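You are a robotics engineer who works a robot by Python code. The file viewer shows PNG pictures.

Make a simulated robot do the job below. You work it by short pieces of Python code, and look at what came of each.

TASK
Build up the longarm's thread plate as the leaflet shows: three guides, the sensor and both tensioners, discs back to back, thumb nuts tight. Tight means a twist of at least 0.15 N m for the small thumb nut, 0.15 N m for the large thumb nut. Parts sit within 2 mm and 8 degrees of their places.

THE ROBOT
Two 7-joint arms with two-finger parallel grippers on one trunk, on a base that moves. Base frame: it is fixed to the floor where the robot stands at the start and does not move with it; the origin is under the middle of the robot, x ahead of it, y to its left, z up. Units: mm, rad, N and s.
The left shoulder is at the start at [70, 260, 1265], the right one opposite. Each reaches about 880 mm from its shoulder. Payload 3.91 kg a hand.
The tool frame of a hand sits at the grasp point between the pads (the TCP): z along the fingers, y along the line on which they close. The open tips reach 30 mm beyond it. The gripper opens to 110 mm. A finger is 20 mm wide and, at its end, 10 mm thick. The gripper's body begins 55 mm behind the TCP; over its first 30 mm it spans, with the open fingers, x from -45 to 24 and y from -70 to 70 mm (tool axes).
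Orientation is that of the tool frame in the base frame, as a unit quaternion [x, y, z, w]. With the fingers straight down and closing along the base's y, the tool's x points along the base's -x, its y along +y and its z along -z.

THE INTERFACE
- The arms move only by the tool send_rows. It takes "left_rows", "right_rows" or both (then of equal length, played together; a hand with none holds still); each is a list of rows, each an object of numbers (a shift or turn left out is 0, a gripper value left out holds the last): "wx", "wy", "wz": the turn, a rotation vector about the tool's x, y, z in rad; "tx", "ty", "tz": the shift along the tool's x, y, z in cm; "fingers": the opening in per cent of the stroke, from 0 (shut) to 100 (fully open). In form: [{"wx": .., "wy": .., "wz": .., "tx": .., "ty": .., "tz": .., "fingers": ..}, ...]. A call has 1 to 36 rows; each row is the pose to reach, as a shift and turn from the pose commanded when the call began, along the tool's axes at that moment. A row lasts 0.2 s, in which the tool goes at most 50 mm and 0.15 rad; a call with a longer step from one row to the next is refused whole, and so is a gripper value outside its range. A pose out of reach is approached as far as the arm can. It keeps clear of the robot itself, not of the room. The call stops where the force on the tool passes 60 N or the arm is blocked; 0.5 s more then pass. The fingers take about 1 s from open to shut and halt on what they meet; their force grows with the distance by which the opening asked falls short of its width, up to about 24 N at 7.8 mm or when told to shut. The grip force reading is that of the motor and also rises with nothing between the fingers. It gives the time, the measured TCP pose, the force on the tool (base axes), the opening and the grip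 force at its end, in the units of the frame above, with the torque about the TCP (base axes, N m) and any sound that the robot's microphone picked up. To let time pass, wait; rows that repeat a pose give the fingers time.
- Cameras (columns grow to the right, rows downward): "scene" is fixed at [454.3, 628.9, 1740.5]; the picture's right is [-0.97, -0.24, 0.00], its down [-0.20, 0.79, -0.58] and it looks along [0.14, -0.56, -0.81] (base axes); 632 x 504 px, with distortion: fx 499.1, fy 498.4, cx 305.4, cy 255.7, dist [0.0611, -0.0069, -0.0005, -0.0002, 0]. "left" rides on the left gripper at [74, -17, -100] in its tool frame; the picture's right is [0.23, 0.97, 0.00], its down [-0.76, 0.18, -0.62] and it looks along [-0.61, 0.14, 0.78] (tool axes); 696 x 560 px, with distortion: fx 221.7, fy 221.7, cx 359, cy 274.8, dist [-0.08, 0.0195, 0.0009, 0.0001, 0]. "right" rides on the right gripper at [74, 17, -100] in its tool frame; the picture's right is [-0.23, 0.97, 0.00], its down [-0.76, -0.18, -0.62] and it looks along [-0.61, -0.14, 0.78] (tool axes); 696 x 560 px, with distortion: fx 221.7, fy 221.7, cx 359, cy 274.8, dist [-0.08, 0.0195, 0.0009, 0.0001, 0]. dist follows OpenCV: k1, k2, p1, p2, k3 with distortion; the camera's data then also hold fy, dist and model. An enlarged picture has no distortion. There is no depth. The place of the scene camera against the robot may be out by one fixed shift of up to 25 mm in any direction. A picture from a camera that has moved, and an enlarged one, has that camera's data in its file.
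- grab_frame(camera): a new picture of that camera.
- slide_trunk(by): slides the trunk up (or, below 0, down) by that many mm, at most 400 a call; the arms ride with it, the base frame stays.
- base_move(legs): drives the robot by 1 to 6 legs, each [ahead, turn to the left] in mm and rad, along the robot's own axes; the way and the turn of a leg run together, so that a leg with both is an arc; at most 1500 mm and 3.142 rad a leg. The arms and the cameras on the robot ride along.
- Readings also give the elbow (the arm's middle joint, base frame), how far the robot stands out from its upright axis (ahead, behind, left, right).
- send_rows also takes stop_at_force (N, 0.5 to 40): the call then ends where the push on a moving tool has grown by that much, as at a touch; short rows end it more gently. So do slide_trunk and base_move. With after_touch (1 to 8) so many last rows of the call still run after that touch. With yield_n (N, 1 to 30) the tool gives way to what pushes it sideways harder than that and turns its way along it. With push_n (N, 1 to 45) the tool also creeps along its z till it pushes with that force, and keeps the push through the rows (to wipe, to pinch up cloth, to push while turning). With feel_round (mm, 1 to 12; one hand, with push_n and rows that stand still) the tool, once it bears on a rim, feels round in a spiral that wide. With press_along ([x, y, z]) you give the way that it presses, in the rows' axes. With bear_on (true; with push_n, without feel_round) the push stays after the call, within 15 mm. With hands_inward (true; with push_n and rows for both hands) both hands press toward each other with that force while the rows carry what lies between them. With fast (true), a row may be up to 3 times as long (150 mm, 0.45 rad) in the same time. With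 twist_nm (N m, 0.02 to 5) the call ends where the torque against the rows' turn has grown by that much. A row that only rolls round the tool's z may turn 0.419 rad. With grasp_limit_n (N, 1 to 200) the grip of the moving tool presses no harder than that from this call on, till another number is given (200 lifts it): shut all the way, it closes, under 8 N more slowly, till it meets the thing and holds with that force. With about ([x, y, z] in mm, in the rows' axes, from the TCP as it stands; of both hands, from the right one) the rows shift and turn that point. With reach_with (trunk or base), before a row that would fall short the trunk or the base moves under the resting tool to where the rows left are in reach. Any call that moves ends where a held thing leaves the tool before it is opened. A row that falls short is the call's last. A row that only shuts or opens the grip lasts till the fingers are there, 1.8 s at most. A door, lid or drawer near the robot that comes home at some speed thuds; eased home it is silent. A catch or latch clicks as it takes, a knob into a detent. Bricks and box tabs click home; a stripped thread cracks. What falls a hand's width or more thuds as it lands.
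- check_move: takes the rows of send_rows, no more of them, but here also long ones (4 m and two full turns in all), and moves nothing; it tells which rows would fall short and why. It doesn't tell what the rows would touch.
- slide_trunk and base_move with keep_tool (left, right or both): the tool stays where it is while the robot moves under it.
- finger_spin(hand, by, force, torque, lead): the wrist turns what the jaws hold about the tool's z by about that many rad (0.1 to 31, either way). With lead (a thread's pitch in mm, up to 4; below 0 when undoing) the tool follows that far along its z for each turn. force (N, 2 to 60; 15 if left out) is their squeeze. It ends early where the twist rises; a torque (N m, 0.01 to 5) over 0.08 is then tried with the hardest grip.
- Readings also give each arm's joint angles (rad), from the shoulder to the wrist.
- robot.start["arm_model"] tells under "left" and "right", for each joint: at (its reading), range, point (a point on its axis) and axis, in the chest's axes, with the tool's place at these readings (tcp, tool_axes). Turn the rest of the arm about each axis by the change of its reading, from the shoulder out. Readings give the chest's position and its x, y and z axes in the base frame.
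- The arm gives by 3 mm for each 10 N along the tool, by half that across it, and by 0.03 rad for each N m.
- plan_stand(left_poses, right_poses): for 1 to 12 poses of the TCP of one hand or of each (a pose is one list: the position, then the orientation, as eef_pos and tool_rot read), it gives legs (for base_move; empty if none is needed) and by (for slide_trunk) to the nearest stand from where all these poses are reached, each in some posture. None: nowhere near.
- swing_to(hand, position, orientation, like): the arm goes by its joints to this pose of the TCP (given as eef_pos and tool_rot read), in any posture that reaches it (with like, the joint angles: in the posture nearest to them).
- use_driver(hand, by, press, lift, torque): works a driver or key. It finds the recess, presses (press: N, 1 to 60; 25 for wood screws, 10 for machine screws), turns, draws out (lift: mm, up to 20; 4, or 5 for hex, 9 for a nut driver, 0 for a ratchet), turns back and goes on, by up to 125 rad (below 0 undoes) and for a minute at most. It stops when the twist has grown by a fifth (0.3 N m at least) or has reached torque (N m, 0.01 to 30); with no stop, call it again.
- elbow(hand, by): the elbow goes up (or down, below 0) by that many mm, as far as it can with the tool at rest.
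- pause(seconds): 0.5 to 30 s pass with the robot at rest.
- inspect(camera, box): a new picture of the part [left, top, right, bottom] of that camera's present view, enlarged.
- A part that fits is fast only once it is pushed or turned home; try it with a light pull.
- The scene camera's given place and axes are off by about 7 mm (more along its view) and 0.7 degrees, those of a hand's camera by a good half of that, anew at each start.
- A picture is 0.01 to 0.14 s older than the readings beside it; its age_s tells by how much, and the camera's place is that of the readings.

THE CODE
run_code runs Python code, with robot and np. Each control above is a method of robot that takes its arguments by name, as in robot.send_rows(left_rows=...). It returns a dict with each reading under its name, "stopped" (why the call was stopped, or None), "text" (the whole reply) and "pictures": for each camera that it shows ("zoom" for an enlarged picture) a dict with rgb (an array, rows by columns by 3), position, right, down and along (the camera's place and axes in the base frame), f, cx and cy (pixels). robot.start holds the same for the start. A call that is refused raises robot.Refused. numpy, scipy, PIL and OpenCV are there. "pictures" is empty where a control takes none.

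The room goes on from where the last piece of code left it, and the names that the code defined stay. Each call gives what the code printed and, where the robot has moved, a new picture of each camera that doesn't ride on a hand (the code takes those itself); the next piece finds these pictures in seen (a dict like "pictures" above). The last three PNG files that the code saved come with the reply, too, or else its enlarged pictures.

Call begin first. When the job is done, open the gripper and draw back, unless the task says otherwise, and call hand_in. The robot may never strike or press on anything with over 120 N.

Request:
begin()

```text
The code runs in /workdir/runs/start0.
t: 0.0
left_eef_pos: [464.2, 430.0, 1175.9]
left_tool_rot: [0.0, 1.0, -0.001, 0.0]
left_wrist_force: [-0.5, 0.6, -0.3]
left_wrist_torque: [0.01, 0.04, 0.03]
left_grip_width: 110.0
left_finger_force: 0.1
left_joint angles: [-0.494, 2.416, 0.405, 1.906, -1.054, 0.588, 2.452]
left_elbow: [231.5, 503.9, 1508.9]
right_eef_pos: [316.3, -18.0, 1206.9]
right_tool_rot: [-0.001, 1.0, 0.0, -0.001]
right_wrist_force: [0.0, 0.0, 0.4]
right_wrist_torque: [-0.04, -0.02, 0.0]
right_grip_width: 109.9
right_finger_force: 0.2
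right_joint angles: [2.103, 0.059, -1.312, 2.19, -1.459, 0.592, -2.475]
right_elbow: [391.5, -249.2, 1464.1]
trunk travel left (down, up): [-775.0, 165.0]
robot x, y, heading: [1.1, 2.1, -0.001]
stands out: [518.0, 284.0, 585.0, 330.0]
chest position: [-0.5, -0.0, 1265.4]
chest axes: [[1.0, 0.0, -0.0002], [0.0, 1.0, -0.0002], [0.0002, 0.0002, 1.0]]
at 0 s; pictures: scene
```

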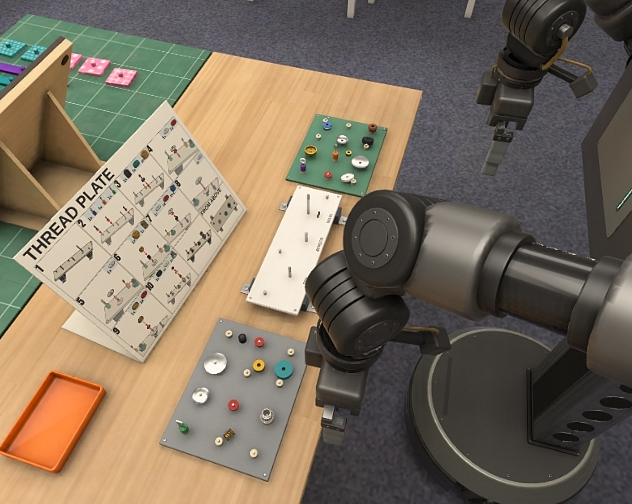

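```python
from PIL import Image
import cv2
def save(p,name):
    Image.fromarray(p['rgb']).save(name)
for n,b in [('leaf',[10,90,260,370]),('plate',[230,170,370,330]),('green',[275,105,400,205])]:
    r=robot.inspect(camera='scene',box=b)
    p=r['pictures']['zoom']; print(p['rgb'].shape, {k:v for k,v in p.items() if k!='rgb'})
    save(p,n+'.png')
print(robot.start.keys())
print(robot.start['arm_model'])
```

```text
(504, 632, 3) {'position': array([ 454.3,  628.9, 1740.5]), 'right': array([-0.9696, -0.2448,  0.    ]), 'down': array([-0.1992,  0.7888, -0.5814]), 'along': array([ 0.1423, -0.5637, -0.8136]), 'f': 903.1, 'cx': 578.3, 'cy': 297.9, 'age_s': 0.034}
(504, 632, 3) {'position': array([ 454.3,  628.9, 1740.5]), 'right': array([-0.9696, -0.2448,  0.    ]), 'down': array([-0.1992,  0.7888, -0.5814]), 'along': array([ 0.1423, -0.5637, -0.8136]), 'f': 1573.3, 'cx': 332.8, 'cy': 269.9, 'age_s': 0.034}
(504, 632, 3) {'position': array([ 454.3,  628.9, 1740.5]), 'right': array([-0.9696, -0.2448,  0.    ]), 'down': array([-0.1992,  0.7888, -0.5814]), 'along': array([ 0.1423, -0.5637, -0.8136]), 'f': 2529.4, 'cx': 153.7, 'cy': 760.3, 'age_s': 0.034}
dict_keys(['stopped', 'text', 't', 'left_eef_pos', 'left_tool_rot', 'left_wrist_force', 'left_wrist_torque', 'left_grip_width', 'left_finger_force', 'left_joint angles', 'left_elbow', 'right_eef_pos', 'right_tool_rot', 'right_wrist_force', 'right_wrist_torque', 'right_grip_width', 'right_finger_force', 'right_joint angles', 'right_elbow', 'trunk travel left (down, up)', 'robot x, y, heading', 'stands out', 'chest position', 'chest axes', 'pictures', 'arm_model'])
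{'left': {'at': [-0.49375, 2.41623, 0.40509, 1.9059, -1.05435, 0.58887, 2.45219], 'range': [[-1.15192, 2.96706], [-0.40143, 2.56563], [-2.56563, 2.56563], [0.03491, 2.51327], [-1.46608, 1.46608], [-2.00713, 2.00713], [-3.00197, 3.00197]], 'point': [[69.8, 187.6, 0.1], [69.8, 259.9, 0.1], [110.1, 335.2, 74.9], [232.9, 501.8, 243.2], [430.3, 402.9, 165.1], [463.5, 430.3, 100.6], [463.5, 430.3, 45.6]], 'axis': [[0.0, -1.0, -0.0002], [0.8806, 0.0001, -0.4738], [-0.3546, -0.6633, -0.6591], [0.0582, 0.6878, -0.7235], [-0.6417, -0.5294, -0.5549], [-0.6362, 0.7715, -0.0002], [0.0003, 0.0005, 1.0]], 'slides': [False, False, False, False, False, False, False], 'tcp': [463.4, 430.2, -89.4], 'tool_axes': [[-1.0, -0.0002, 0.0003], [-0.0002, 1.0, -0.0005], [-0.0003, -0.0005, -1.0]]}, 'right': {'at': [2.10399, 0.05882, -1.31196, 2.19056, -1.45997, 0.59167, -2.47558], 'range': [[-1.15192, 2.96706], [-0.40143, 2.56563], [-2.56563, 2.56563], [0.03491, 2.51327], [-1.46608, 1.46608], [-2.00713, 2.00713], [-3.00197, 3.00197]], 'point': [[69.8, -188.0, 0.0], [69.8, -260.4, 0.0], [167.4, -267.1, 57.6], [392.6, -252.7, 199.8], [281.6, -46.6, 195.8], [315.6, -19.9, 131.5], [315.6, -19.9, 76.5]], 'axis': [[0.0, -1.0, -0.0002], [0.5084, 0.0002, -0.8611], [0.8596, -0.0588, 0.5075], [-0.5044, -0.2557, 0.8248], [0.6526, 0.5126, 0.558], [-0.6178, 0.7863, 0.0001], [0.0002, 0.0002, -1.0]], 'slides': [False, False, False, False, False, False, False], 'tcp': [315.6, -19.8, -58.5], 'tool_axes': [[-1.0, 0.0, -0.0002], [0.0, 1.0, 0.0002], [0.0002, 0.0002, -1.0]]}}
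at 0 s; pictures: leaf.png, plate.png, green.png
```

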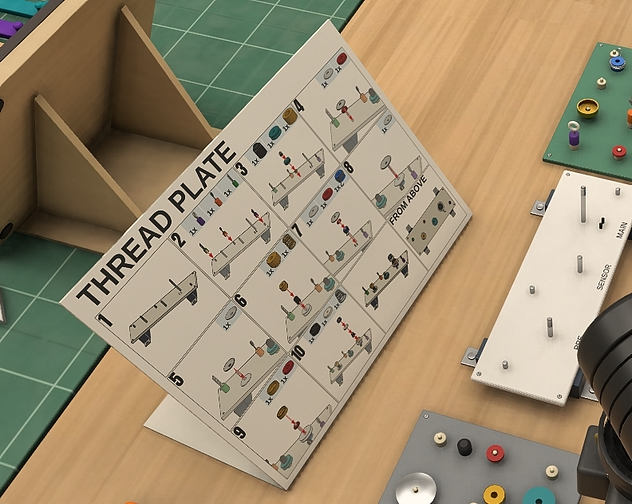

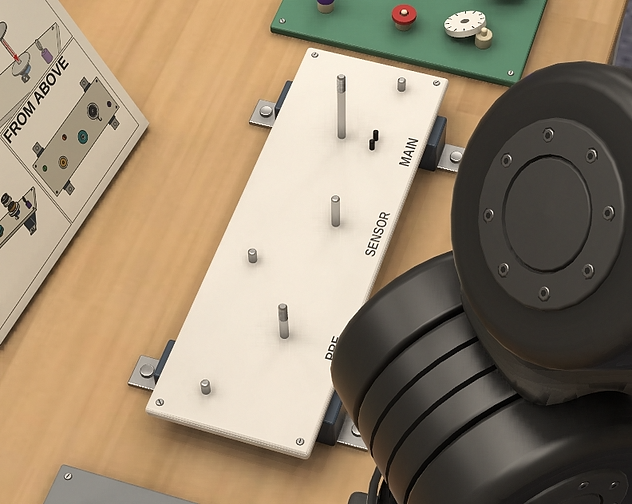

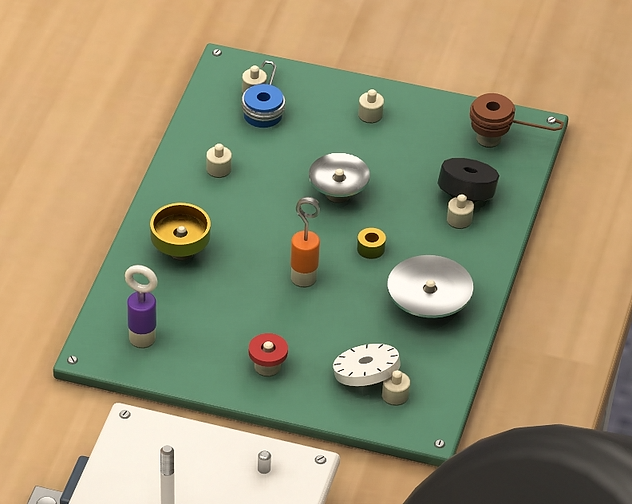

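```python
r=robot.inspect(camera='scene',box=[155,310,325,485]); save(r['pictures']['zoom'],'grey.png')
for c in ['left','right']:
    r=robot.grab_frame(camera=c); p=r['pictures'][c]; print({k:v for k,v in p.items() if k!='rgb'}); save(p,c+'.png')
```

```text
{'position': array([ 389. ,  413.7, 1275.5]), 'right': array([-0.2278,  0.9737, -0.0012]), 'down': array([0.7619, 0.1791, 0.6224]), 'along': array([ 0.6062,  0.1408, -0.7828]), 'f': 221.7, 'cx': 359.0, 'cy': 274.8, 'fy': 221.7, 'dist': array([-0.08  ,  0.0195,  0.0009,  0.0001,  0.    ]), 'model': 'radial', 'age_s': 0.041}
{'position': array([ 2.4110e+02, -1.0000e+00,  1.3073e+03]), 'right': array([ 2.262e-01,  9.740e-01, -2.000e-04]), 'down': array([ 0.7618, -0.1768,  0.6232]), 'along': array([ 0.607 , -0.1411, -0.782 ]), 'f': 221.7, 'cx': 359.0, 'cy': 274.8, 'fy': 221.7, 'dist': array([-0.08  ,  0.0195,  0.0009,  0.0001,  0.    ]), 'model': 'radial', 'age_s': 0.034}
at 0 s; pictures: grey.png, left.png, right.png
```

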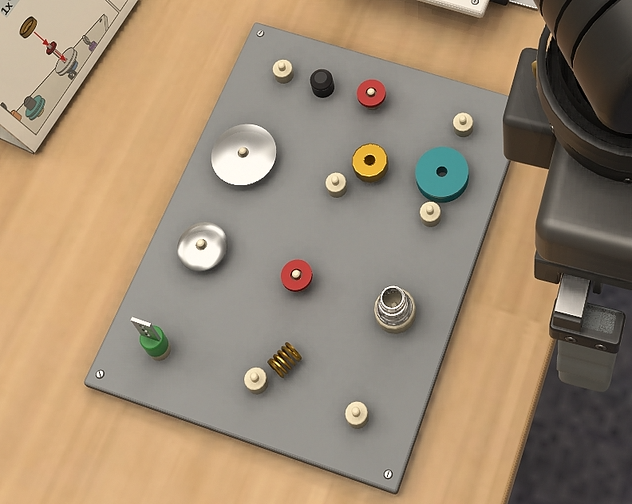

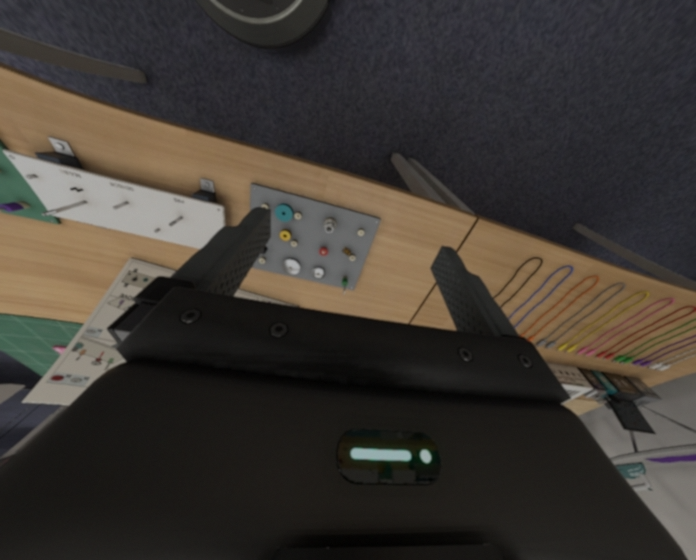

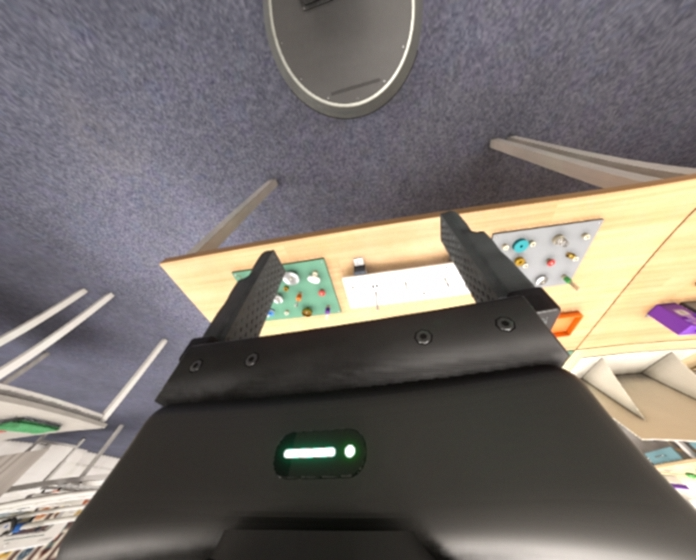

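```python
def proj(p,X):
    X=np.atleast_2d(np.array(X,float)); d=X-np.array(p['position'])
    x=d@np.array(p['right']); y=d@np.array(p['down']); z=d@np.array(p['along'])
    x=x/z;y=y/z
    if 'dist' in p:
        k1,k2,p1,p2,k3=p['dist']; r2=x*x+y*y
        s=1+k1*r2+k2*r2*r2+k3*r2**3
        x,y=x*s+2*p1*x*y+p2*(r2+2*x*x), y*s+p1*(r2+2*y*y)+2*p2*x*y
    return np.stack([p['f']*x+p['cx'],p.get('fy',p['f'])*y+p['cy']],1)
def ray(p,uv):
    u,v=uv
    x=(u-p['cx'])/p['f']; y=(v-p['cy'])/p.get('fy',p['f'])
    if 'dist' in p:
        k1,k2,p1,p2,k3=p['dist']; x0,y0=x,y
        for i in range(30):
            r2=x*x+y*y; s=1+k1*r2+k2*r2*r2+k3*r2**3
            x,y=(x0-(2*p1*x*y+p2*(r2+2*x*x)))/s,(y0-(p1*(r2+2*y*y)+2*p2*x*y))/s
    d=x*np.array(p['right'])+y*np.array(p['down'])+np.array(p['along'])
    return np.array(p['position'],float),d/np.linalg.norm(d)
def onz(p,uv,z):
    o,d=ray(p,uv); return o+d*(z-o[2])/d[2]
def tri(obs):
    A=np.zeros((3,3));b=np.zeros(3)
    for p,uv in obs:
        o,d=ray(p,uv); M=np.eye(3)-np.outer(d,d); A+=M;b+=M@o
    X=np.linalg.solve(A,b)
    res=[np.linalg.norm(np.cross(X-ray(p,uv)[0],ray(p,uv)[1])) for p,uv in obs]
    return X,np.round(res,2)
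sc=robot.grab_frame(camera='scene')['pictures']['scene']
pl=robot.grab_frame(camera='left')['pictures']['left']
pr=robot.grab_frame(camera='right')['pictures']['right']
# grey tray corners
for a,b,c in [((220,318),(252,183),None),((160,444),(None),None),((269,481),(381,218),(603,219))]:
    if b: print(tri([(sc,a),(pl,b)]+([(pr,c)] if c else [])))
print(tri([(sc,(284,370)),(pl,(284,213)),(pr,(521,245))]))
print(tri([(sc,(215,363)),(pl,(292,266))]))
# mosaics of the leaflet
tiles=[]
for x0 in range(0,260,80):
    for y0 in range(90,370,65):
        r=robot.inspect(camera='scene',box=[x0,y0,x0+105,y0+84]); tiles.append(r['pictures']['zoom'])
print(len(tiles))
```

```text
(array([ 980.75879368, -201.19836129, -117.53689954]), array([77.61, 77.61]))
(array([548.73125085, 483.39080298, 880.44083153]), array([10.25, 10.51,  7.07]))
(array([576.21941738, 304.42081944, 885.32867182]), array([11.76, 10.31,  7.27]))
(array([694.85616196, 327.3112394 , 901.65158157]), array([11.59, 11.59]))
20
at 0 s; pictures: 028_zoom.png, 029_zoom.png, 030_zoom.png
```

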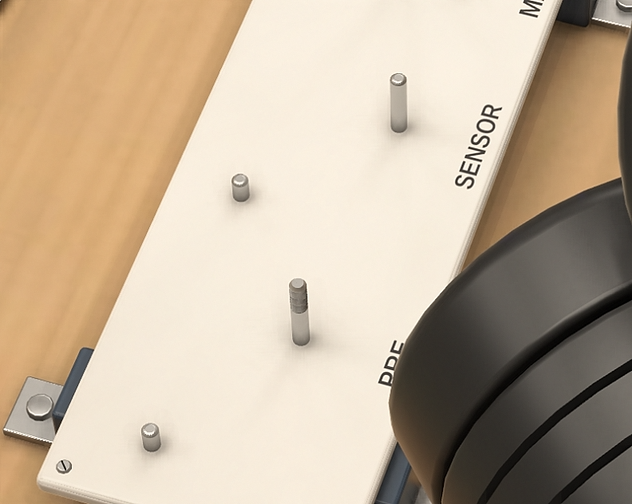

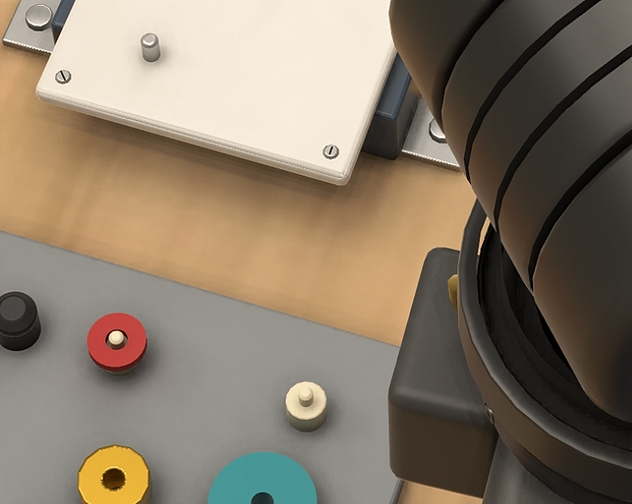

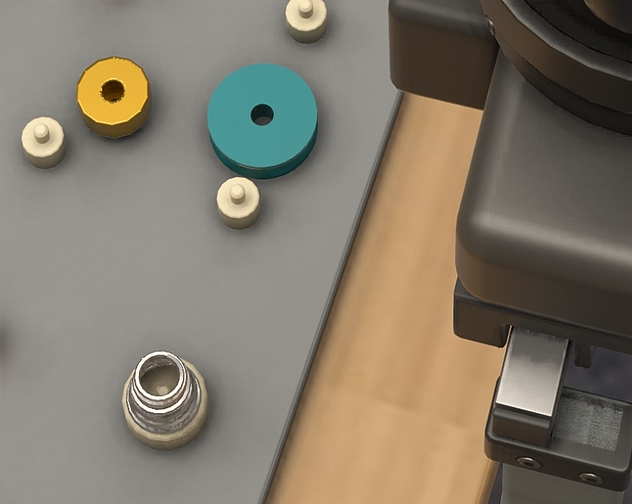

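```python
def norm(p,uv):
    o,d=ray(p,uv); z=d@p['along']; return [d@p['right']/z,d@p['down']/z]
cs=[(13,259),(166,100),(247,210),(142,362)]
W,H=2400,1700
Hm=cv2.getPerspectiveTransform(np.float32([[0,0],[W,0],[W,H],[0,H]]),np.float32([norm(sc,c) for c in cs]))
out=np.zeros((H,W,3),np.float32); wt=np.zeros((H,W),np.float32)
for t in tiles:
    K=np.array([[t['f'],0,t['cx']],[0,t['f'],t['cy']],[0,0,1]])
    M=K@Hm
    h,w=t['rgb'].shape[:2]
    m=np.minimum(np.minimum(np.arange(w),np.arange(w)[::-1])[None,:],np.minimum(np.arange(h),np.arange(h)[::-1])[:,None]).astype(np.float32)
    a=cv2.warpPerspective(t['rgb'],M,(W,H),flags=cv2.INTER_CUBIC|cv2.WARP_INVERSE_MAP)
    b=cv2.warpPerspective(m,M,(W,H),flags=cv2.INTER_LINEAR|cv2.WARP_INVERSE_MAP)
    out+=a*b[...,None]; wt+=b
leaf=(out/np.maximum(wt,1e-3)[...,None]).clip(0,255).astype(np.uint8)
Image.fromarray(leaf).resize((1500,1062),Image.LANCZOS).save('leaf_all.png')
```

```text
at 0 s; pictures: leaf_all.png
```

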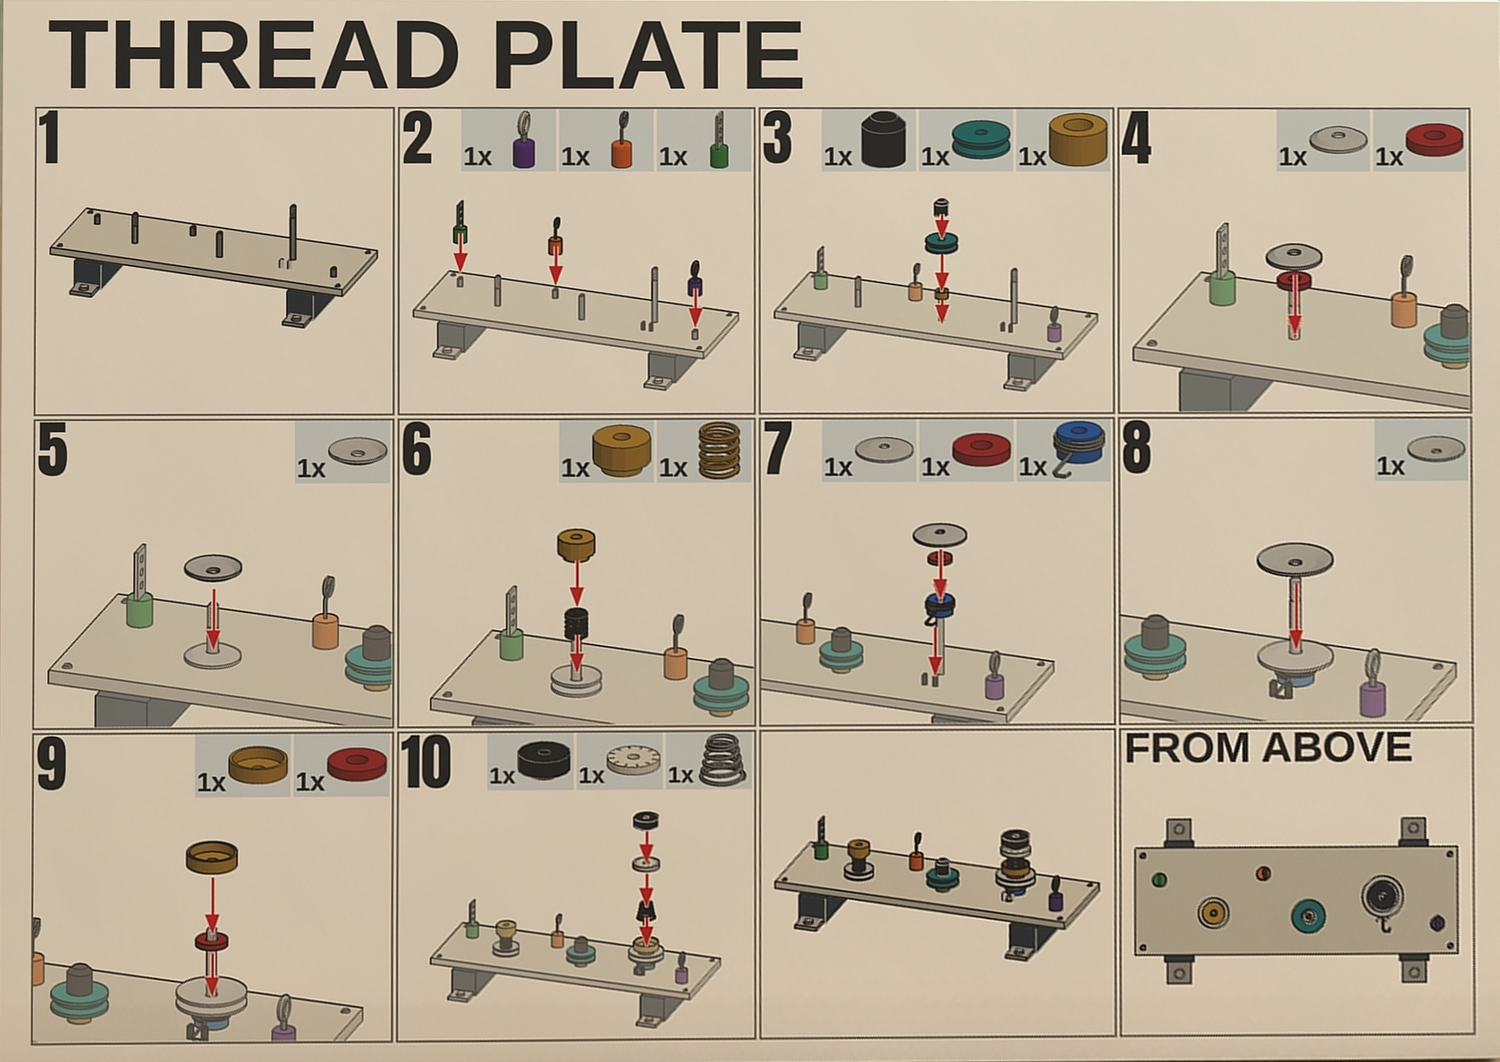

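```python
s=1.6
def panel(r,c,n=1):
    x0=int((35+361*c)*s); y0=int((107+312*r)*s)
    return Image.fromarray(leaf[y0:y0+int(312*s),x0:x0+int(361*s*n)])
panel(0,1,3).save('l1.png'); panel(1,0,4).resize((1900,410),Image.LANCZOS).save('l2.png'); panel(2,1,3).save('l3.png')
```

```text
at 0 s; pictures: l1.png, l2.png, l3.png
```

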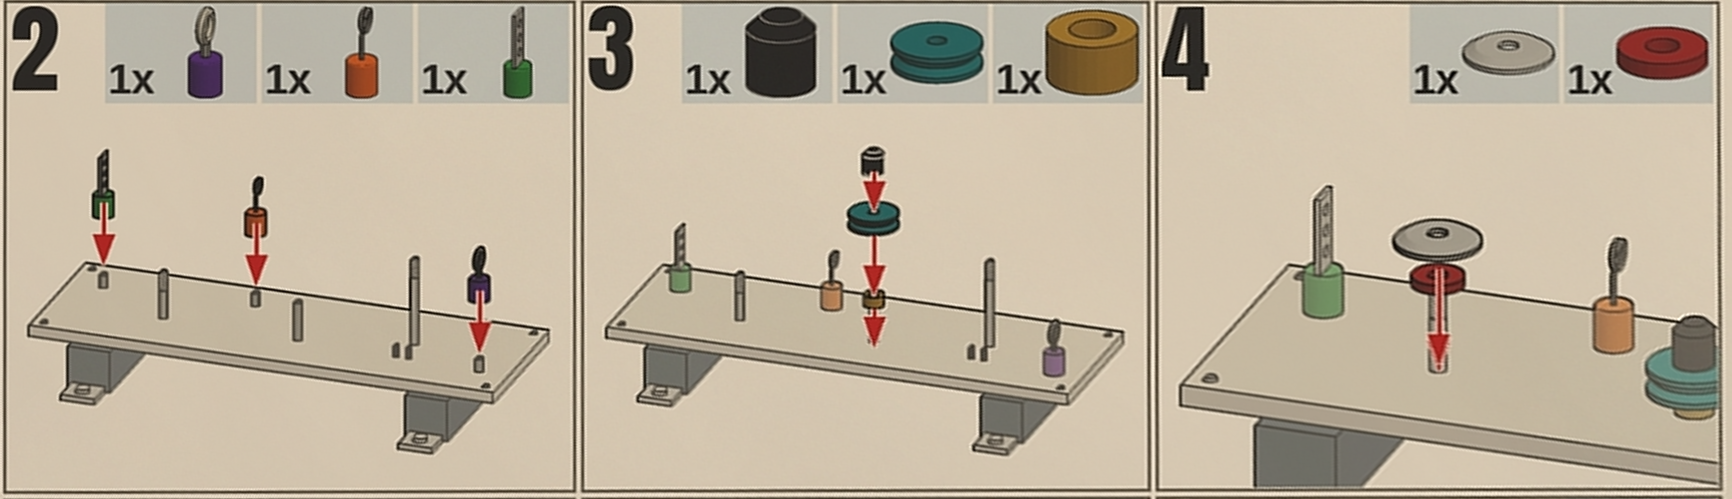

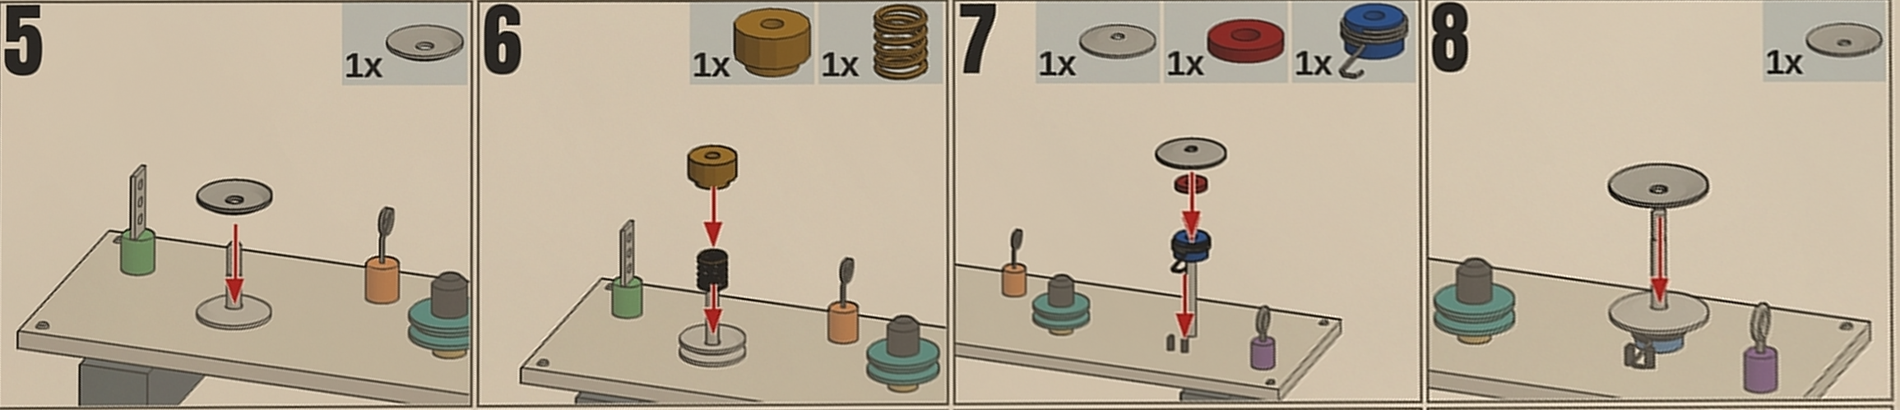

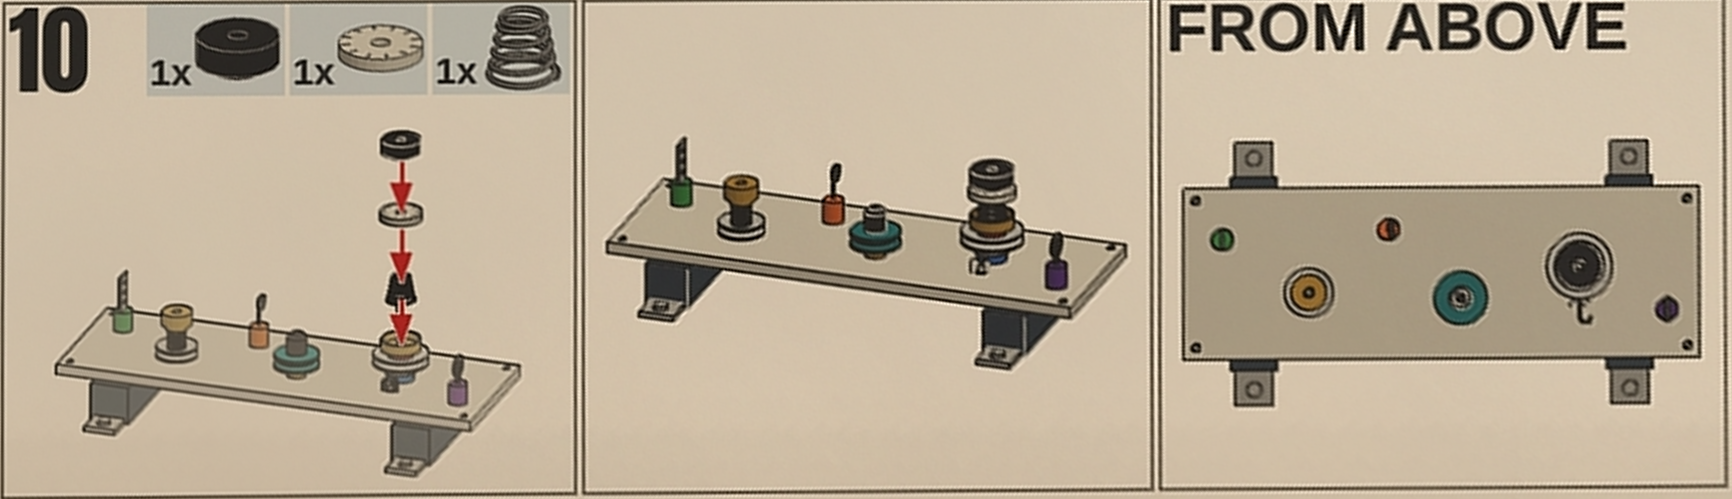

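```python
from scipy.spatial.transform import Rotation as Rot
ST={'r':robot.start}
LOG=[]
def upd(r):
    if 'left_eef_pos' in r: ST['r']=r
    return r
def pose(h):
    r=ST['r']; return np.array(r[h+'_eef_pos'],float),Rot.from_quat(r[h+'_tool_rot'])
r=robot.pause(seconds=0.5); print(r['text']); upd(r)
print(repr(r['left_eef_pos']),repr(r['left_tool_rot']))
def mont(ims,cols,name,size=None):
    ims=[Image.fromarray(i) if isinstance(i,np.ndarray) else i for i in ims]
    if size: ims=[i.resize(size,Image.LANCZOS) for i in ims]
    w=max(i.size[0] for i in ims);h=max(i.size[1] for i in ims)
    rows=(len(ims)+cols-1)//cols
    M=Image.new('RGB',(w*cols,h*rows))
    for k,i in enumerate(ims): M.paste(i,((k%cols)*w,(k//cols)*h))
    M.save(name)
ims=[]
for c in [(340,140),(355,170),(312,152),(235,365),(205,405),(240,430)]:
    p=robot.inspect(camera='scene',box=[c[0]-40,c[1]-32,c[0]+40,c[1]+32])['pictures']['zoom']; ims.append(p['rgb']); print(p['f'])
mont(ims,3,'m.png')
```

```text
t: 0.5
left_eef_pos: [464.2, 430.0, 1176.0]
left_tool_rot: [0.0, 1.0, -0.001, 0.0]
left_wrist_force: [-0.1, -0.1, -0.3]
left_mean force: [-0.3, 0.35, 0.03]
left_wrist_torque: [0.0, 0.0, 0.0]
left_grip_width: 110.0
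left_finger_force: 0.1
left_joint angles: [-0.494, 2.416, 0.405, 1.906, -1.054, 0.588, 2.452]
left_elbow: [231.5, 503.9, 1508.9]
right_eef_pos: [316.3, -18.0, 1206.9]
right_tool_rot: [-0.001, 1.0, 0.0, -0.001]
right_wrist_force: [0.4, -0.7, -0.1]
right_mean force: [0.03, 0.3, 0.35]
right_wrist_torque: [0.0, 0.01, -0.01]
right_grip_width: 109.9
right_finger_force: 0.0
right_joint angles: [2.105, 0.059, -1.312, 2.19, -1.459, 0.592, -2.475]
right_elbow: [391.5, -249.2, 1464.1]
trunk travel left (down, up): [-775.0, 165.0]
robot x, y, heading: [1.1, 2.1, -0.001]
stands out: [518.0, 284.0, 585.0, 330.0]
chest position: [-0.5, -0.0, 1265.4]
chest axes: [[1.0, 0.0, -0.0001], [0.0, 1.0, -0.0002], [0.0001, 0.0002, 1.0]]
[464.2, 430.0, 1176.0] [0.0, 1.0, -0.001, 0.0]
3955.3
3942.3
3951.3
3947.3
3962.3
3967.3
at 1 s; pictures: scene, m.png
```

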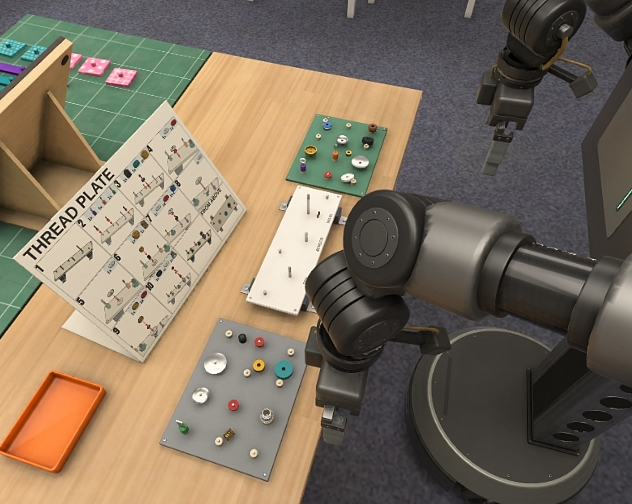

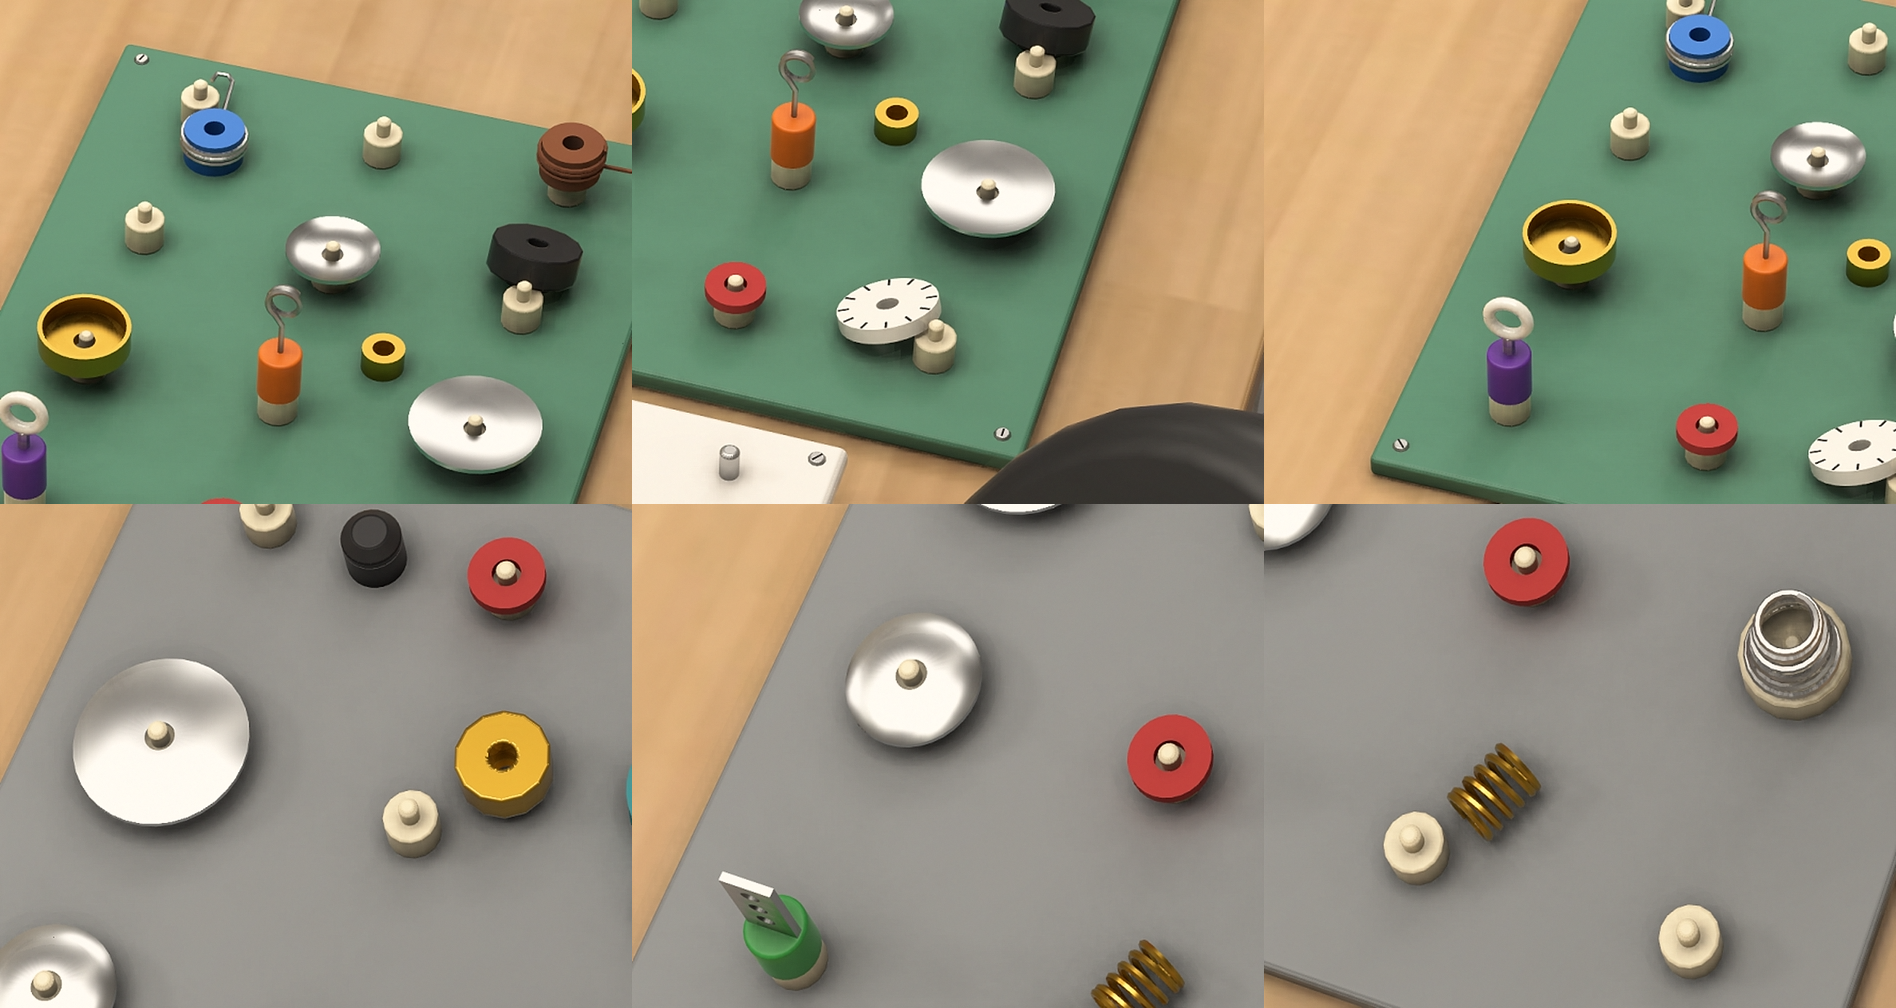

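```python
np.set_printoptions(precision=2,suppress=True,linewidth=150)
for n,uv in dict(leafBR=(247,210),leafBL=(142,362),g1=(220,318),g2=(160,444),g3=(269,481),gr1=(317,114),gr2=(388,122),gr3=(286,178),gr4=(366,194),tab1=(422,91),tab2=(303,500)).items(): print(n,onz(sc,uv,875))
for n,uv in dict(p1=(298,185),p2=(339,194),p3=(247,298),p4=(298,313)).items(): print(n,onz(sc,uv,910))
def Rdown(yaw=0.,tilt=0.,roll=0.):
    # tool down; yaw about base z (deg); tilt about tool y (deg; + points the fingers to tool +x)
    return Rot.from_euler('z',yaw,degrees=True)*Rot.from_quat([0,1,0,0])*Rot.from_euler('y',tilt,degrees=True)*Rot.from_euler('x',roll,degrees=True)
def mkrows(h,P,R=None,step=40,rstep=0.12,fingers=None,minrows=1,start=None):
    p0,R0=pose(h) if start is None else start
    P=np.array(P,float); R=R0 if R is None else R
    d=R0.inv().apply(P-p0); w=(R0.inv()*R).as_rotvec()
    n=max(minrows,int(np.ceil(np.linalg.norm(d)/step)),int(np.ceil(np.linalg.norm(w)/rstep)))
    rows=[]
    for i in range(1,n+1):
        s=i/n
        row=dict(tx=d[0]*s/10,ty=d[1]*s/10,tz=d[2]*s/10,wx=w[0]*s,wy=w[1]*s,wz=w[2]*s)
        row={k:float(v) for k,v in row.items()}
        if fingers is not None: row['fingers']=float(fingers)
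        rows.append(row)
    return rows
print(robot.check_move(left_rows=mkrows('left',[630,380,1030],Rdown()))['text'])
print(robot.check_move(right_rows=mkrows('right',[630,-130,1030],Rdown()))['text'])
```

```text
leafBR [765.97 -62.37 875.  ]
leafBL [837.61 335.52 875.  ]
g1 [730.64 215.17 875.  ]
g2 [745.56 461.75 875.  ]
g3 [553.58 472.82 875.  ]
gr1 [ 689.22 -427.62  875.  ]
gr2 [ 501.47 -441.12  875.  ]
gr3 [ 706.74 -181.34  875.  ]
gr4 [ 511.94 -177.15  875.  ]
tab1 [ 430.88 -590.63  875.  ]
tab2 [494.21 485.86 875.  ]
p1 [ 664.26 -134.09  910.  ]
p2 [ 568.21 -129.88  910.  ]
p3 [684.06 178.26 910.  ]
p4 [580.49 186.06 910.  ]
left hand would fall short: row 6 (row 6: joint 1, 2 at its end (1 is at the shoulder); short by 28.0 mm and 0.0 rad; another posture of the arm reaches the last pose; with reach_with the robot looks for a place from which the rows are in reach)
right hand would fall short: row 8, 9, 10 (row 8: joint 3, 7 at its end (1 is at the shoulder); short by 33.0 mm and 0.0 rad; another posture of the arm reaches the last pose; with reach_with the robot looks for a place from which the rows are in reach)
at 1 s; pictures: scene
```

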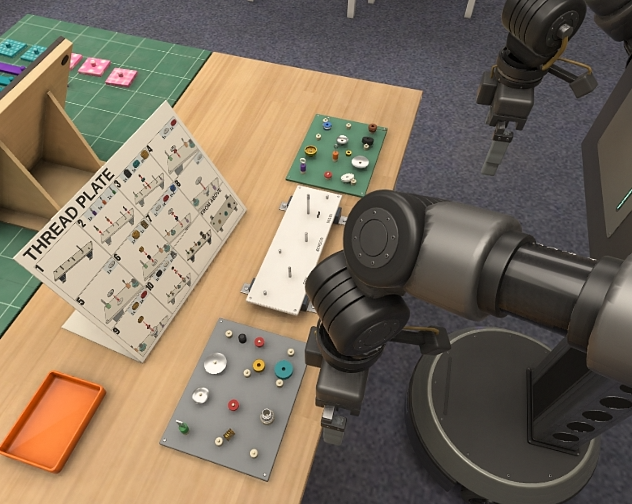

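```python
AM=robot.start['arm_model']
def fk(h,q,chest=None,full=False):
    m=AM[h]; Rr=np.eye(3); t=np.zeros(3); pts=[];axs=[]
    for i in range(7):
        a=np.array(m['axis'][i]);a/=np.linalg.norm(a);p=np.array(m['point'][i])
        pts.append(Rr@p+t);axs.append(Rr@a)
        Ri=Rot.from_rotvec(a*(q[i]-m['at'][i])).as_matrix()
        t=t+Rr@(p-Ri@p); Rr=Rr@Ri
    c=np.array(ST['r']['chest position'] if chest is None else chest)
    P=Rr@np.array(m['tcp'])+t+c; Rt=Rr@np.array(m['tool_axes']).T
    if full: return P,Rt,np.array(pts)+c,np.array(axs)
    return P,Rt
RNG=np.array(AM['left']['range'])
def margin(q): return np.min(np.minimum(q-RNG[:,0],RNG[:,1]-q))
def ik(h,P,R,q0,chest=None,it=80,center=0.3):
    q=np.array(q0,float);Rm=R.as_matrix(); mid=RNG.mean(1); half=(RNG[:,1]-RNG[:,0])/2
    for k in range(it):
        p,Rt,pts,axs=fk(h,q,chest,True)
        e=np.r_[(np.array(P)-p)/300,Rot.from_matrix(Rm@Rt.T).as_rotvec()]
        J=np.vstack([np.cross(axs,p-pts).T/300,axs.T])
        Ji=J.T@np.linalg.inv(J@J.T+1e-4*np.eye(6))
        g=-((q-mid)/half)**5
        dq=Ji@e+(np.eye(7)-Ji@J)@g*center*(k<it-10)
        dq*=min(1,0.3/max(1e-9,np.abs(dq).max()))
        q=np.clip(q+dq,RNG[:,0],RNG[:,1])
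    p,Rt,pts,axs=fk(h,q,chest,True)
    err=np.linalg.norm(np.array(P)-p)+300*np.linalg.norm(Rot.from_matrix(Rm@Rt.T).as_rotvec())
    return q,err,pts[3]
def iks(h,P,R,chest=None,n=25):
    rs=np.random.RandomState(0);out=[]
    for i in range(n):
        q,e,el=ik(h,P,R,RNG[:,0]+(RNG[:,1]-RNG[:,0])*rs.uniform(.15,.85,7),chest)
        if e<1 and not any(np.abs(q-o[0]).max()<0.3 for o in out): out.append((q,margin(q),el))
    return sorted(out,key=lambda o:-o[1])
for cz in [1265,1400,1150]:
  for h,P in [('left',[630,350,930]),('left',[630,0,960])]:
    print(cz,h,P)
    for o in iks(h,P,Rdown(),[0,0,cz],n=14): print('   ',o[0],round(o[1],2),o[2])
```

```text
1265 left [630, 350, 930]
    [ 1.58  0.52 -1.91  1.06 -1.28  0.17  2.13] 0.19 [ 412.94  422.42 1257.29]
    [ 1.57 -0.2   1.9   1.06  1.29  0.16 -2.45] 0.18 [ 446.53  212.88 1256.11]
1265 left [630, 0, 960]
    [ 1.59 -0.3  -2.04  0.54 -1.33  0.42  2.46] 0.1 [ 423.88  122.73 1259.32]
    [ 0.89 -0.32 -0.42  1.02  0.35 -1.97  0.18] 0.04 [ 364.15  128.81 1064.13]
1400 left [630, 350, 930]
    [ 0.78  0.21  0.16  0.75 -1.03 -1.53  0.77] 0.44 [ 351.07  343.26 1158.94]
    [ 0.78  0.03  0.04  0.79  0.96 -1.57 -1.01] 0.43 [ 357.07  273.05 1152.07]
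    [ 0.69  0.13  0.23  0.94 -0.59 -1.65  0.33] 0.36 [ 330.86  316.55 1130.18]
    [ 0.66  0.11  0.17  1.   -0.22 -1.67  0.02] 0.34 [ 323.53  305.25 1121.2 ]
    [ 1.24  0.38 -1.63  0.6  -1.21 -0.02  1.79] 0.25 [ 412.14  371.86 1279.74]
    [ 1.2  -0.07  1.46  0.51  1.28 -0.25 -1.95] 0.18 [ 425.31  262.42 1266.58]
1400 left [630, 0, 960]
    [ 0.93 -0.27 -0.28  0.54 -0.66 -1.47  1.04] 0.13 [ 377.66  149.15 1207.3 ]
    [ 0.81 -0.33 -0.3   0.72  0.09 -1.58  0.36] 0.07 [ 347.71  127.35 1177.8 ]
1150 left [630, 350, 930]
    [ 1.84 -0.2   2.03  1.18  1.29  0.4  -2.55] 0.17 [ 436.1   211.55 1237.89]
    [ 1.86  0.51 -2.08  1.17 -1.33  0.37  2.21] 0.14 [ 403.    422.06 1233.17]
1150 left [630, 0, 960]
    [ 1.85 -0.28 -2.15  0.7  -1.34  0.67  2.55] 0.12 [ 416.79  129.16 1232.14]
at 1 s; pictures: none, as the robot has not moved
```

```python
qA=np.array([0.69,0.13,0.23,0.94,-0.3,-1.65,0.1])
pts_=[[720,440,905],[570,440,905],[720,240,905],[570,250,905],[620,110,960],[620,0,960],[620,-90,980],[620,-90,1080],[620,350,1080]]
for cx in [0,60,120,170]:
  for cz in [1265,1330,1400]:
    s=''
    for P in pts_:
        q,e,el=ik('left',P,Rdown(),qA,[cx,0,cz],it=60)
        s+=' %5.2f/%3.0f'%(margin(q),e)
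    print(cx,cz,s)
```

```text
0 1265   0.25/  7  0.00/ 30  0.41/  0  0.00/ 64  0.00/ 53  0.01/  0  0.00/ 86  0.00/104  0.00/207
0 1330   0.31/ 29  0.11/  0  0.21/  1  0.05/  0  0.06/  0  0.08/  0  0.00/ 44  0.00/ 91  0.00/134
0 1400   0.31/ 58  0.33/  0  0.31/ 30  0.26/  0  0.23/  0  0.12/  0  0.00/ 84  0.00/ 73  0.00/ 50
60 1265   0.18/  0  0.00/ 87  0.09/  0  0.00/120  0.00/127  0.00/ 76  0.00/ 42  0.00/146  0.00/319
60 1330   0.47/  0  0.01/  0  0.27/  0  0.00/ 19  0.00/ 39  0.01/  0  0.00/ 28  0.00/ 78  0.00/223
60 1400   0.32/  0  0.22/  0  0.46/  0  0.17/  0  0.12/  0  0.13/  0  0.00/ 22  0.00/ 25  0.00/121
120 1265   0.01/  0  0.00/136  0.00/ 32  0.00/169  0.00/197  0.00/141  0.00/102  0.00/217  0.00/472
120 1330   0.18/  0  0.00/ 30  0.11/  0  0.00/ 52  0.00/ 92  0.00/ 51  0.00/ 22  0.00/141  0.00/320
120 1400   0.44/  0  0.15/  0  0.32/  0  0.12/  0  0.02/  0  0.10/  0  0.03/  0  0.00/ 59  0.00/187
170 1265   0.00/ 50  0.00/171  0.00/ 83  0.00/204  0.00/255  0.00/192  0.00/152  0.00/281  0.00/736
170 1330   0.08/  0  0.00/ 53  0.02/  0  0.00/ 70  0.00/130  0.00/ 89  0.00/ 65  0.00/200  0.00/430
170 1400   0.28/  0  0.12/  0  0.23/  0  0.09/  0  0.00/ 16  0.03/  0  0.06/  0  0.00/105  0.00/242
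at 1 s; pictures: none, as the robot has not moved
```

```python
qB=np.array([1.58,0.52,-1.91,1.06,-1.28,0.17,0.6])
for cx in [0,60,120,180]:
  for cz in [1200,1265,1330,1400]:
    s=''
    for P in pts_:
        q,e,el=ik('left',P,Rdown(-90),qB,[cx,0,cz],it=60)
        q2,e2,el=ik('left',P,Rdown(90),qB,[cx,0,cz],it=60)
        if e2<e-0.5 or (e2<1 and margin(q2)>margin(q)): q,e=q2,e2
        s+=' %5.2f/%3.0f'%(margin(q),e)
    print(cx,cz,s)
print(ik('left',[620,110,960],Rdown(-90),qB,[100,0,1300]),ik('left',[620,110,960],Rdown(90),qB,[100,0,1300]))
```

```text
0 1200   0.00/240  0.19/  0  0.00/ 74  0.26/  0  0.25/  0  0.18/  0  0.00/ 93  0.00/ 79  0.13/  0
0 1265   0.00/292  0.24/  0  0.00/133  0.27/  0  0.25/  0  0.16/  0  0.00/103  0.00/ 87  0.16/  0
0 1330   0.00/273  0.29/  0  0.00/260  0.29/  0  0.25/  0  0.11/  0  0.00/121  0.00/ 97  0.20/  0
0 1400   0.00/271  0.37/  0  0.00/306  0.32/  0  0.25/  0  0.09/  0  0.00/271  0.00/110  0.23/  0
60 1200   0.18/  0  0.18/  0  0.22/  0  0.26/  0  0.28/  0  0.28/  0  0.03/  0  0.00/  0  0.14/  0
60 1265   0.28/  0  0.24/  0  0.23/  0  0.28/  0  0.28/  0  0.27/  0  0.02/  0  0.02/  0  0.17/  0
60 1330   0.14/  0  0.30/  0  0.28/  0  0.30/  0  0.28/  0  0.26/  0  0.00/  7  0.03/  0  0.20/  0
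60 1400   0.00/157  0.37/  0  0.43/  0  0.33/  0  0.29/  0  0.24/  0  0.00/ 27  0.01/  0  0.24/  0
120 1200   0.19/  0  0.15/  0  0.25/  0  0.26/  0  0.30/  0  0.31/  0  0.12/  0  0.12/  0  0.13/  0
120 1265   0.24/  0  0.22/  0  0.27/  0  0.27/  0  0.30/  0  0.30/  0  0.11/  0  0.12/  0  0.16/  0
120 1330   0.28/  0  0.30/  0  0.29/  0  0.29/  0  0.30/  0  0.28/  0  0.10/  0  0.12/  0  0.19/  0
120 1400   0.52/  0  0.38/  0  0.33/  0  0.33/  0  0.30/  0  0.27/  0  0.08/  0  0.11/  0  0.23/  0
180 1200   0.19/  0  0.11/  0  0.26/  0  0.19/  0  0.32/  0  0.33/  0  0.15/  0  0.17/  0  0.11/  0
180 1265   0.24/  0  0.20/  0  0.28/  0  0.26/  0  0.31/  0  0.31/  0  0.14/  0  0.16/  0  0.14/  0
180 1330   0.30/  0  0.29/  0  0.30/  0  0.28/  0  0.30/  0  0.29/  0  0.13/  0  0.14/  0  0.18/  0
180 1400   0.36/  0  0.40/  0  0.33/  0  0.32/  0  0.29/  0  0.27/  0  0.13/  0  0.13/  0  0.21/  0
(array([ 1.65,  0.22, -1.98,  1.63, -1.17,  0.05,  1.4 ]), np.float64(2.8261863520536527e-13), array([ 545.33,  314.17, 1316.01])) (array([ 1.29,  0.18, -1.35,  1.62, -1.47, -0.49,  3.  ]), np.float64(552.3198469053676), array([ 534.81,  298.15, 1202.5 ]))
at 1 s; pictures: none, as the robot has not moved
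```

```python
r=upd(robot.slide_trunk(by=115)); print(r['chest position'],r['left_eef_pos'],r['right_eef_pos'])
P=[500,360,1200]
q,e,el=ik('left',P,Rdown(-90),qB); print(q,e,el)
try:
    r=upd(robot.swing_to(hand='left',position=P,orientation=list(Rdown(-90).as_quat()),like=list(q))); print(r['text'])
except robot.Refused as ex: print('refused',ex)
```

```text
[0.7, -0.1, 1378.5] [463.3, 431.2, 1288.5] [315.2, -18.3, 1320.2]
[ 2.11  0.8  -2.13  1.88 -1.32  0.31  1.01] 2.434133277700796e-13 [ 321.07  512.89 1510.44]
t: 7.9
left_eef_pos: [499.6, 360.6, 1200.7]
left_tool_rot: [0.707, 0.707, 0.0, 0.0]
left_wrist_force: [-0.4, 0.5, -0.2]
left_wrist_torque: [0.03, -0.02, 0.0]
left_grip_width: 110.0
left_finger_force: 0.1
left_joint angles: [2.122, 0.794, -2.147, 1.873, -1.302, 0.314, 1.011]
left_elbow: [323.1, 510.8, 1510.9]
right_eef_pos: [316.0, -19.8, 1322.4]
right_tool_rot: [-0.001, 1.0, 0.0, -0.001]
right_wrist_force: [0.4, -0.3, 0.1]
right_wrist_torque: [0.0, 0.02, 0.02]
right_grip_width: 109.9
right_finger_force: 0.1
right_joint angles: [2.105, 0.059, -1.311, 2.189, -1.461, 0.593, -2.477]
right_elbow: [391.9, -251.3, 1581.6]
trunk travel left (down, up): [-890.0, 50.0]
robot x, y, heading: [1.1, 2.1, -0.001]
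stands out: [570.0, 284.0, 593.0, 330.0]
chest position: [-0.3, -0.1, 1378.2]
chest axes: [[1.0, 0.0, 0.0002], [0.0, 1.0, -0.0001], [-0.0002, 0.0001, 1.0]]
at 8 s; pictures: scene
```

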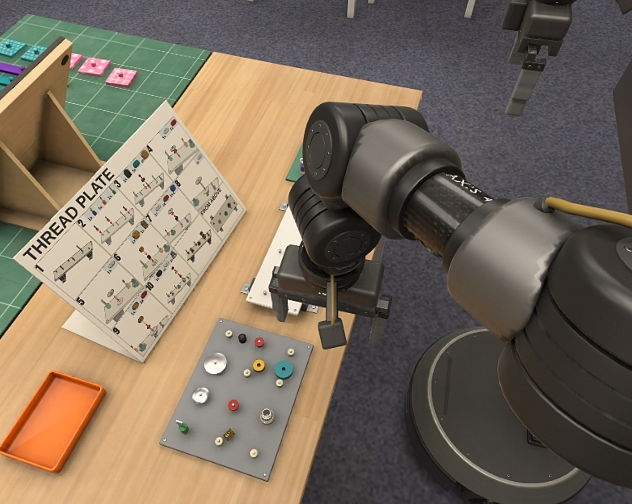

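```python
def send(h,rows,**kw):
    r=upd(robot.send_rows(**{h+'_rows':rows},**kw))
    LOG.append((h,r['t'],r[h+'_eef_pos'],r['stopped']))
    if r['stopped']: print('  STOP:',r['stopped'])
    return r
def go(h,P,R=None,step=40,rstep=0.12,fingers=None,minrows=1,**kw):
    rows=mkrows(h,P,R,step,rstep,fingers,minrows)
    assert len(rows)<=36
    c=robot.check_move(**{h+'_rows':rows})
    if 'fall short' in c['text']:
        print('CHECK',c['text']); raise RuntimeError('short')
    return send(h,rows,**kw)
print(robot.check_move(right_rows=mkrows('right',[480,-330,1200],Rdown(90)))['text'])
r=go('right',[480,-330,1200],Rdown(90)); print(r['right_eef_pos'],r['right_joint angles'])
r=upd(robot.base_move(legs=[[120,0]])); print(r['text'])
```

```text
right hand would fall short: row 4, 5, 6, 7, 8, 9, 10, 11, 12, 13, 14 (row 4: joint 7 at its end (1 is at the shoulder); short by 15.0 mm and 0.07 rad; another posture of the arm reaches the last pose; with reach_with the robot looks for a place from which the rows are in reach)
CHECK right hand would fall short: row 4, 5, 6, 7, 8, 9, 10, 11, 12, 13, 14 (row 4: joint 7 at its end (1 is at the shoulder); short by 15.0 mm and 0.07 rad; another posture of the arm reaches the last pose; with reach_with the robot looks for a place from which the rows are in reach)
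Traceback (most recent call last):
  File "code12", line 15, in <module>
    r=go('right',[480,-330,1200],Rdown(90)); print(r['right_eef_pos'],r['right_joint angles'])
  File "code12", line 12, in go
    print('CHECK',c['text']); raise RuntimeError('short')
                              ^^^^^^^^^^^^^^^^^^^^^^^^^^^
RuntimeError: short
at 8 s; pictures: scene
```

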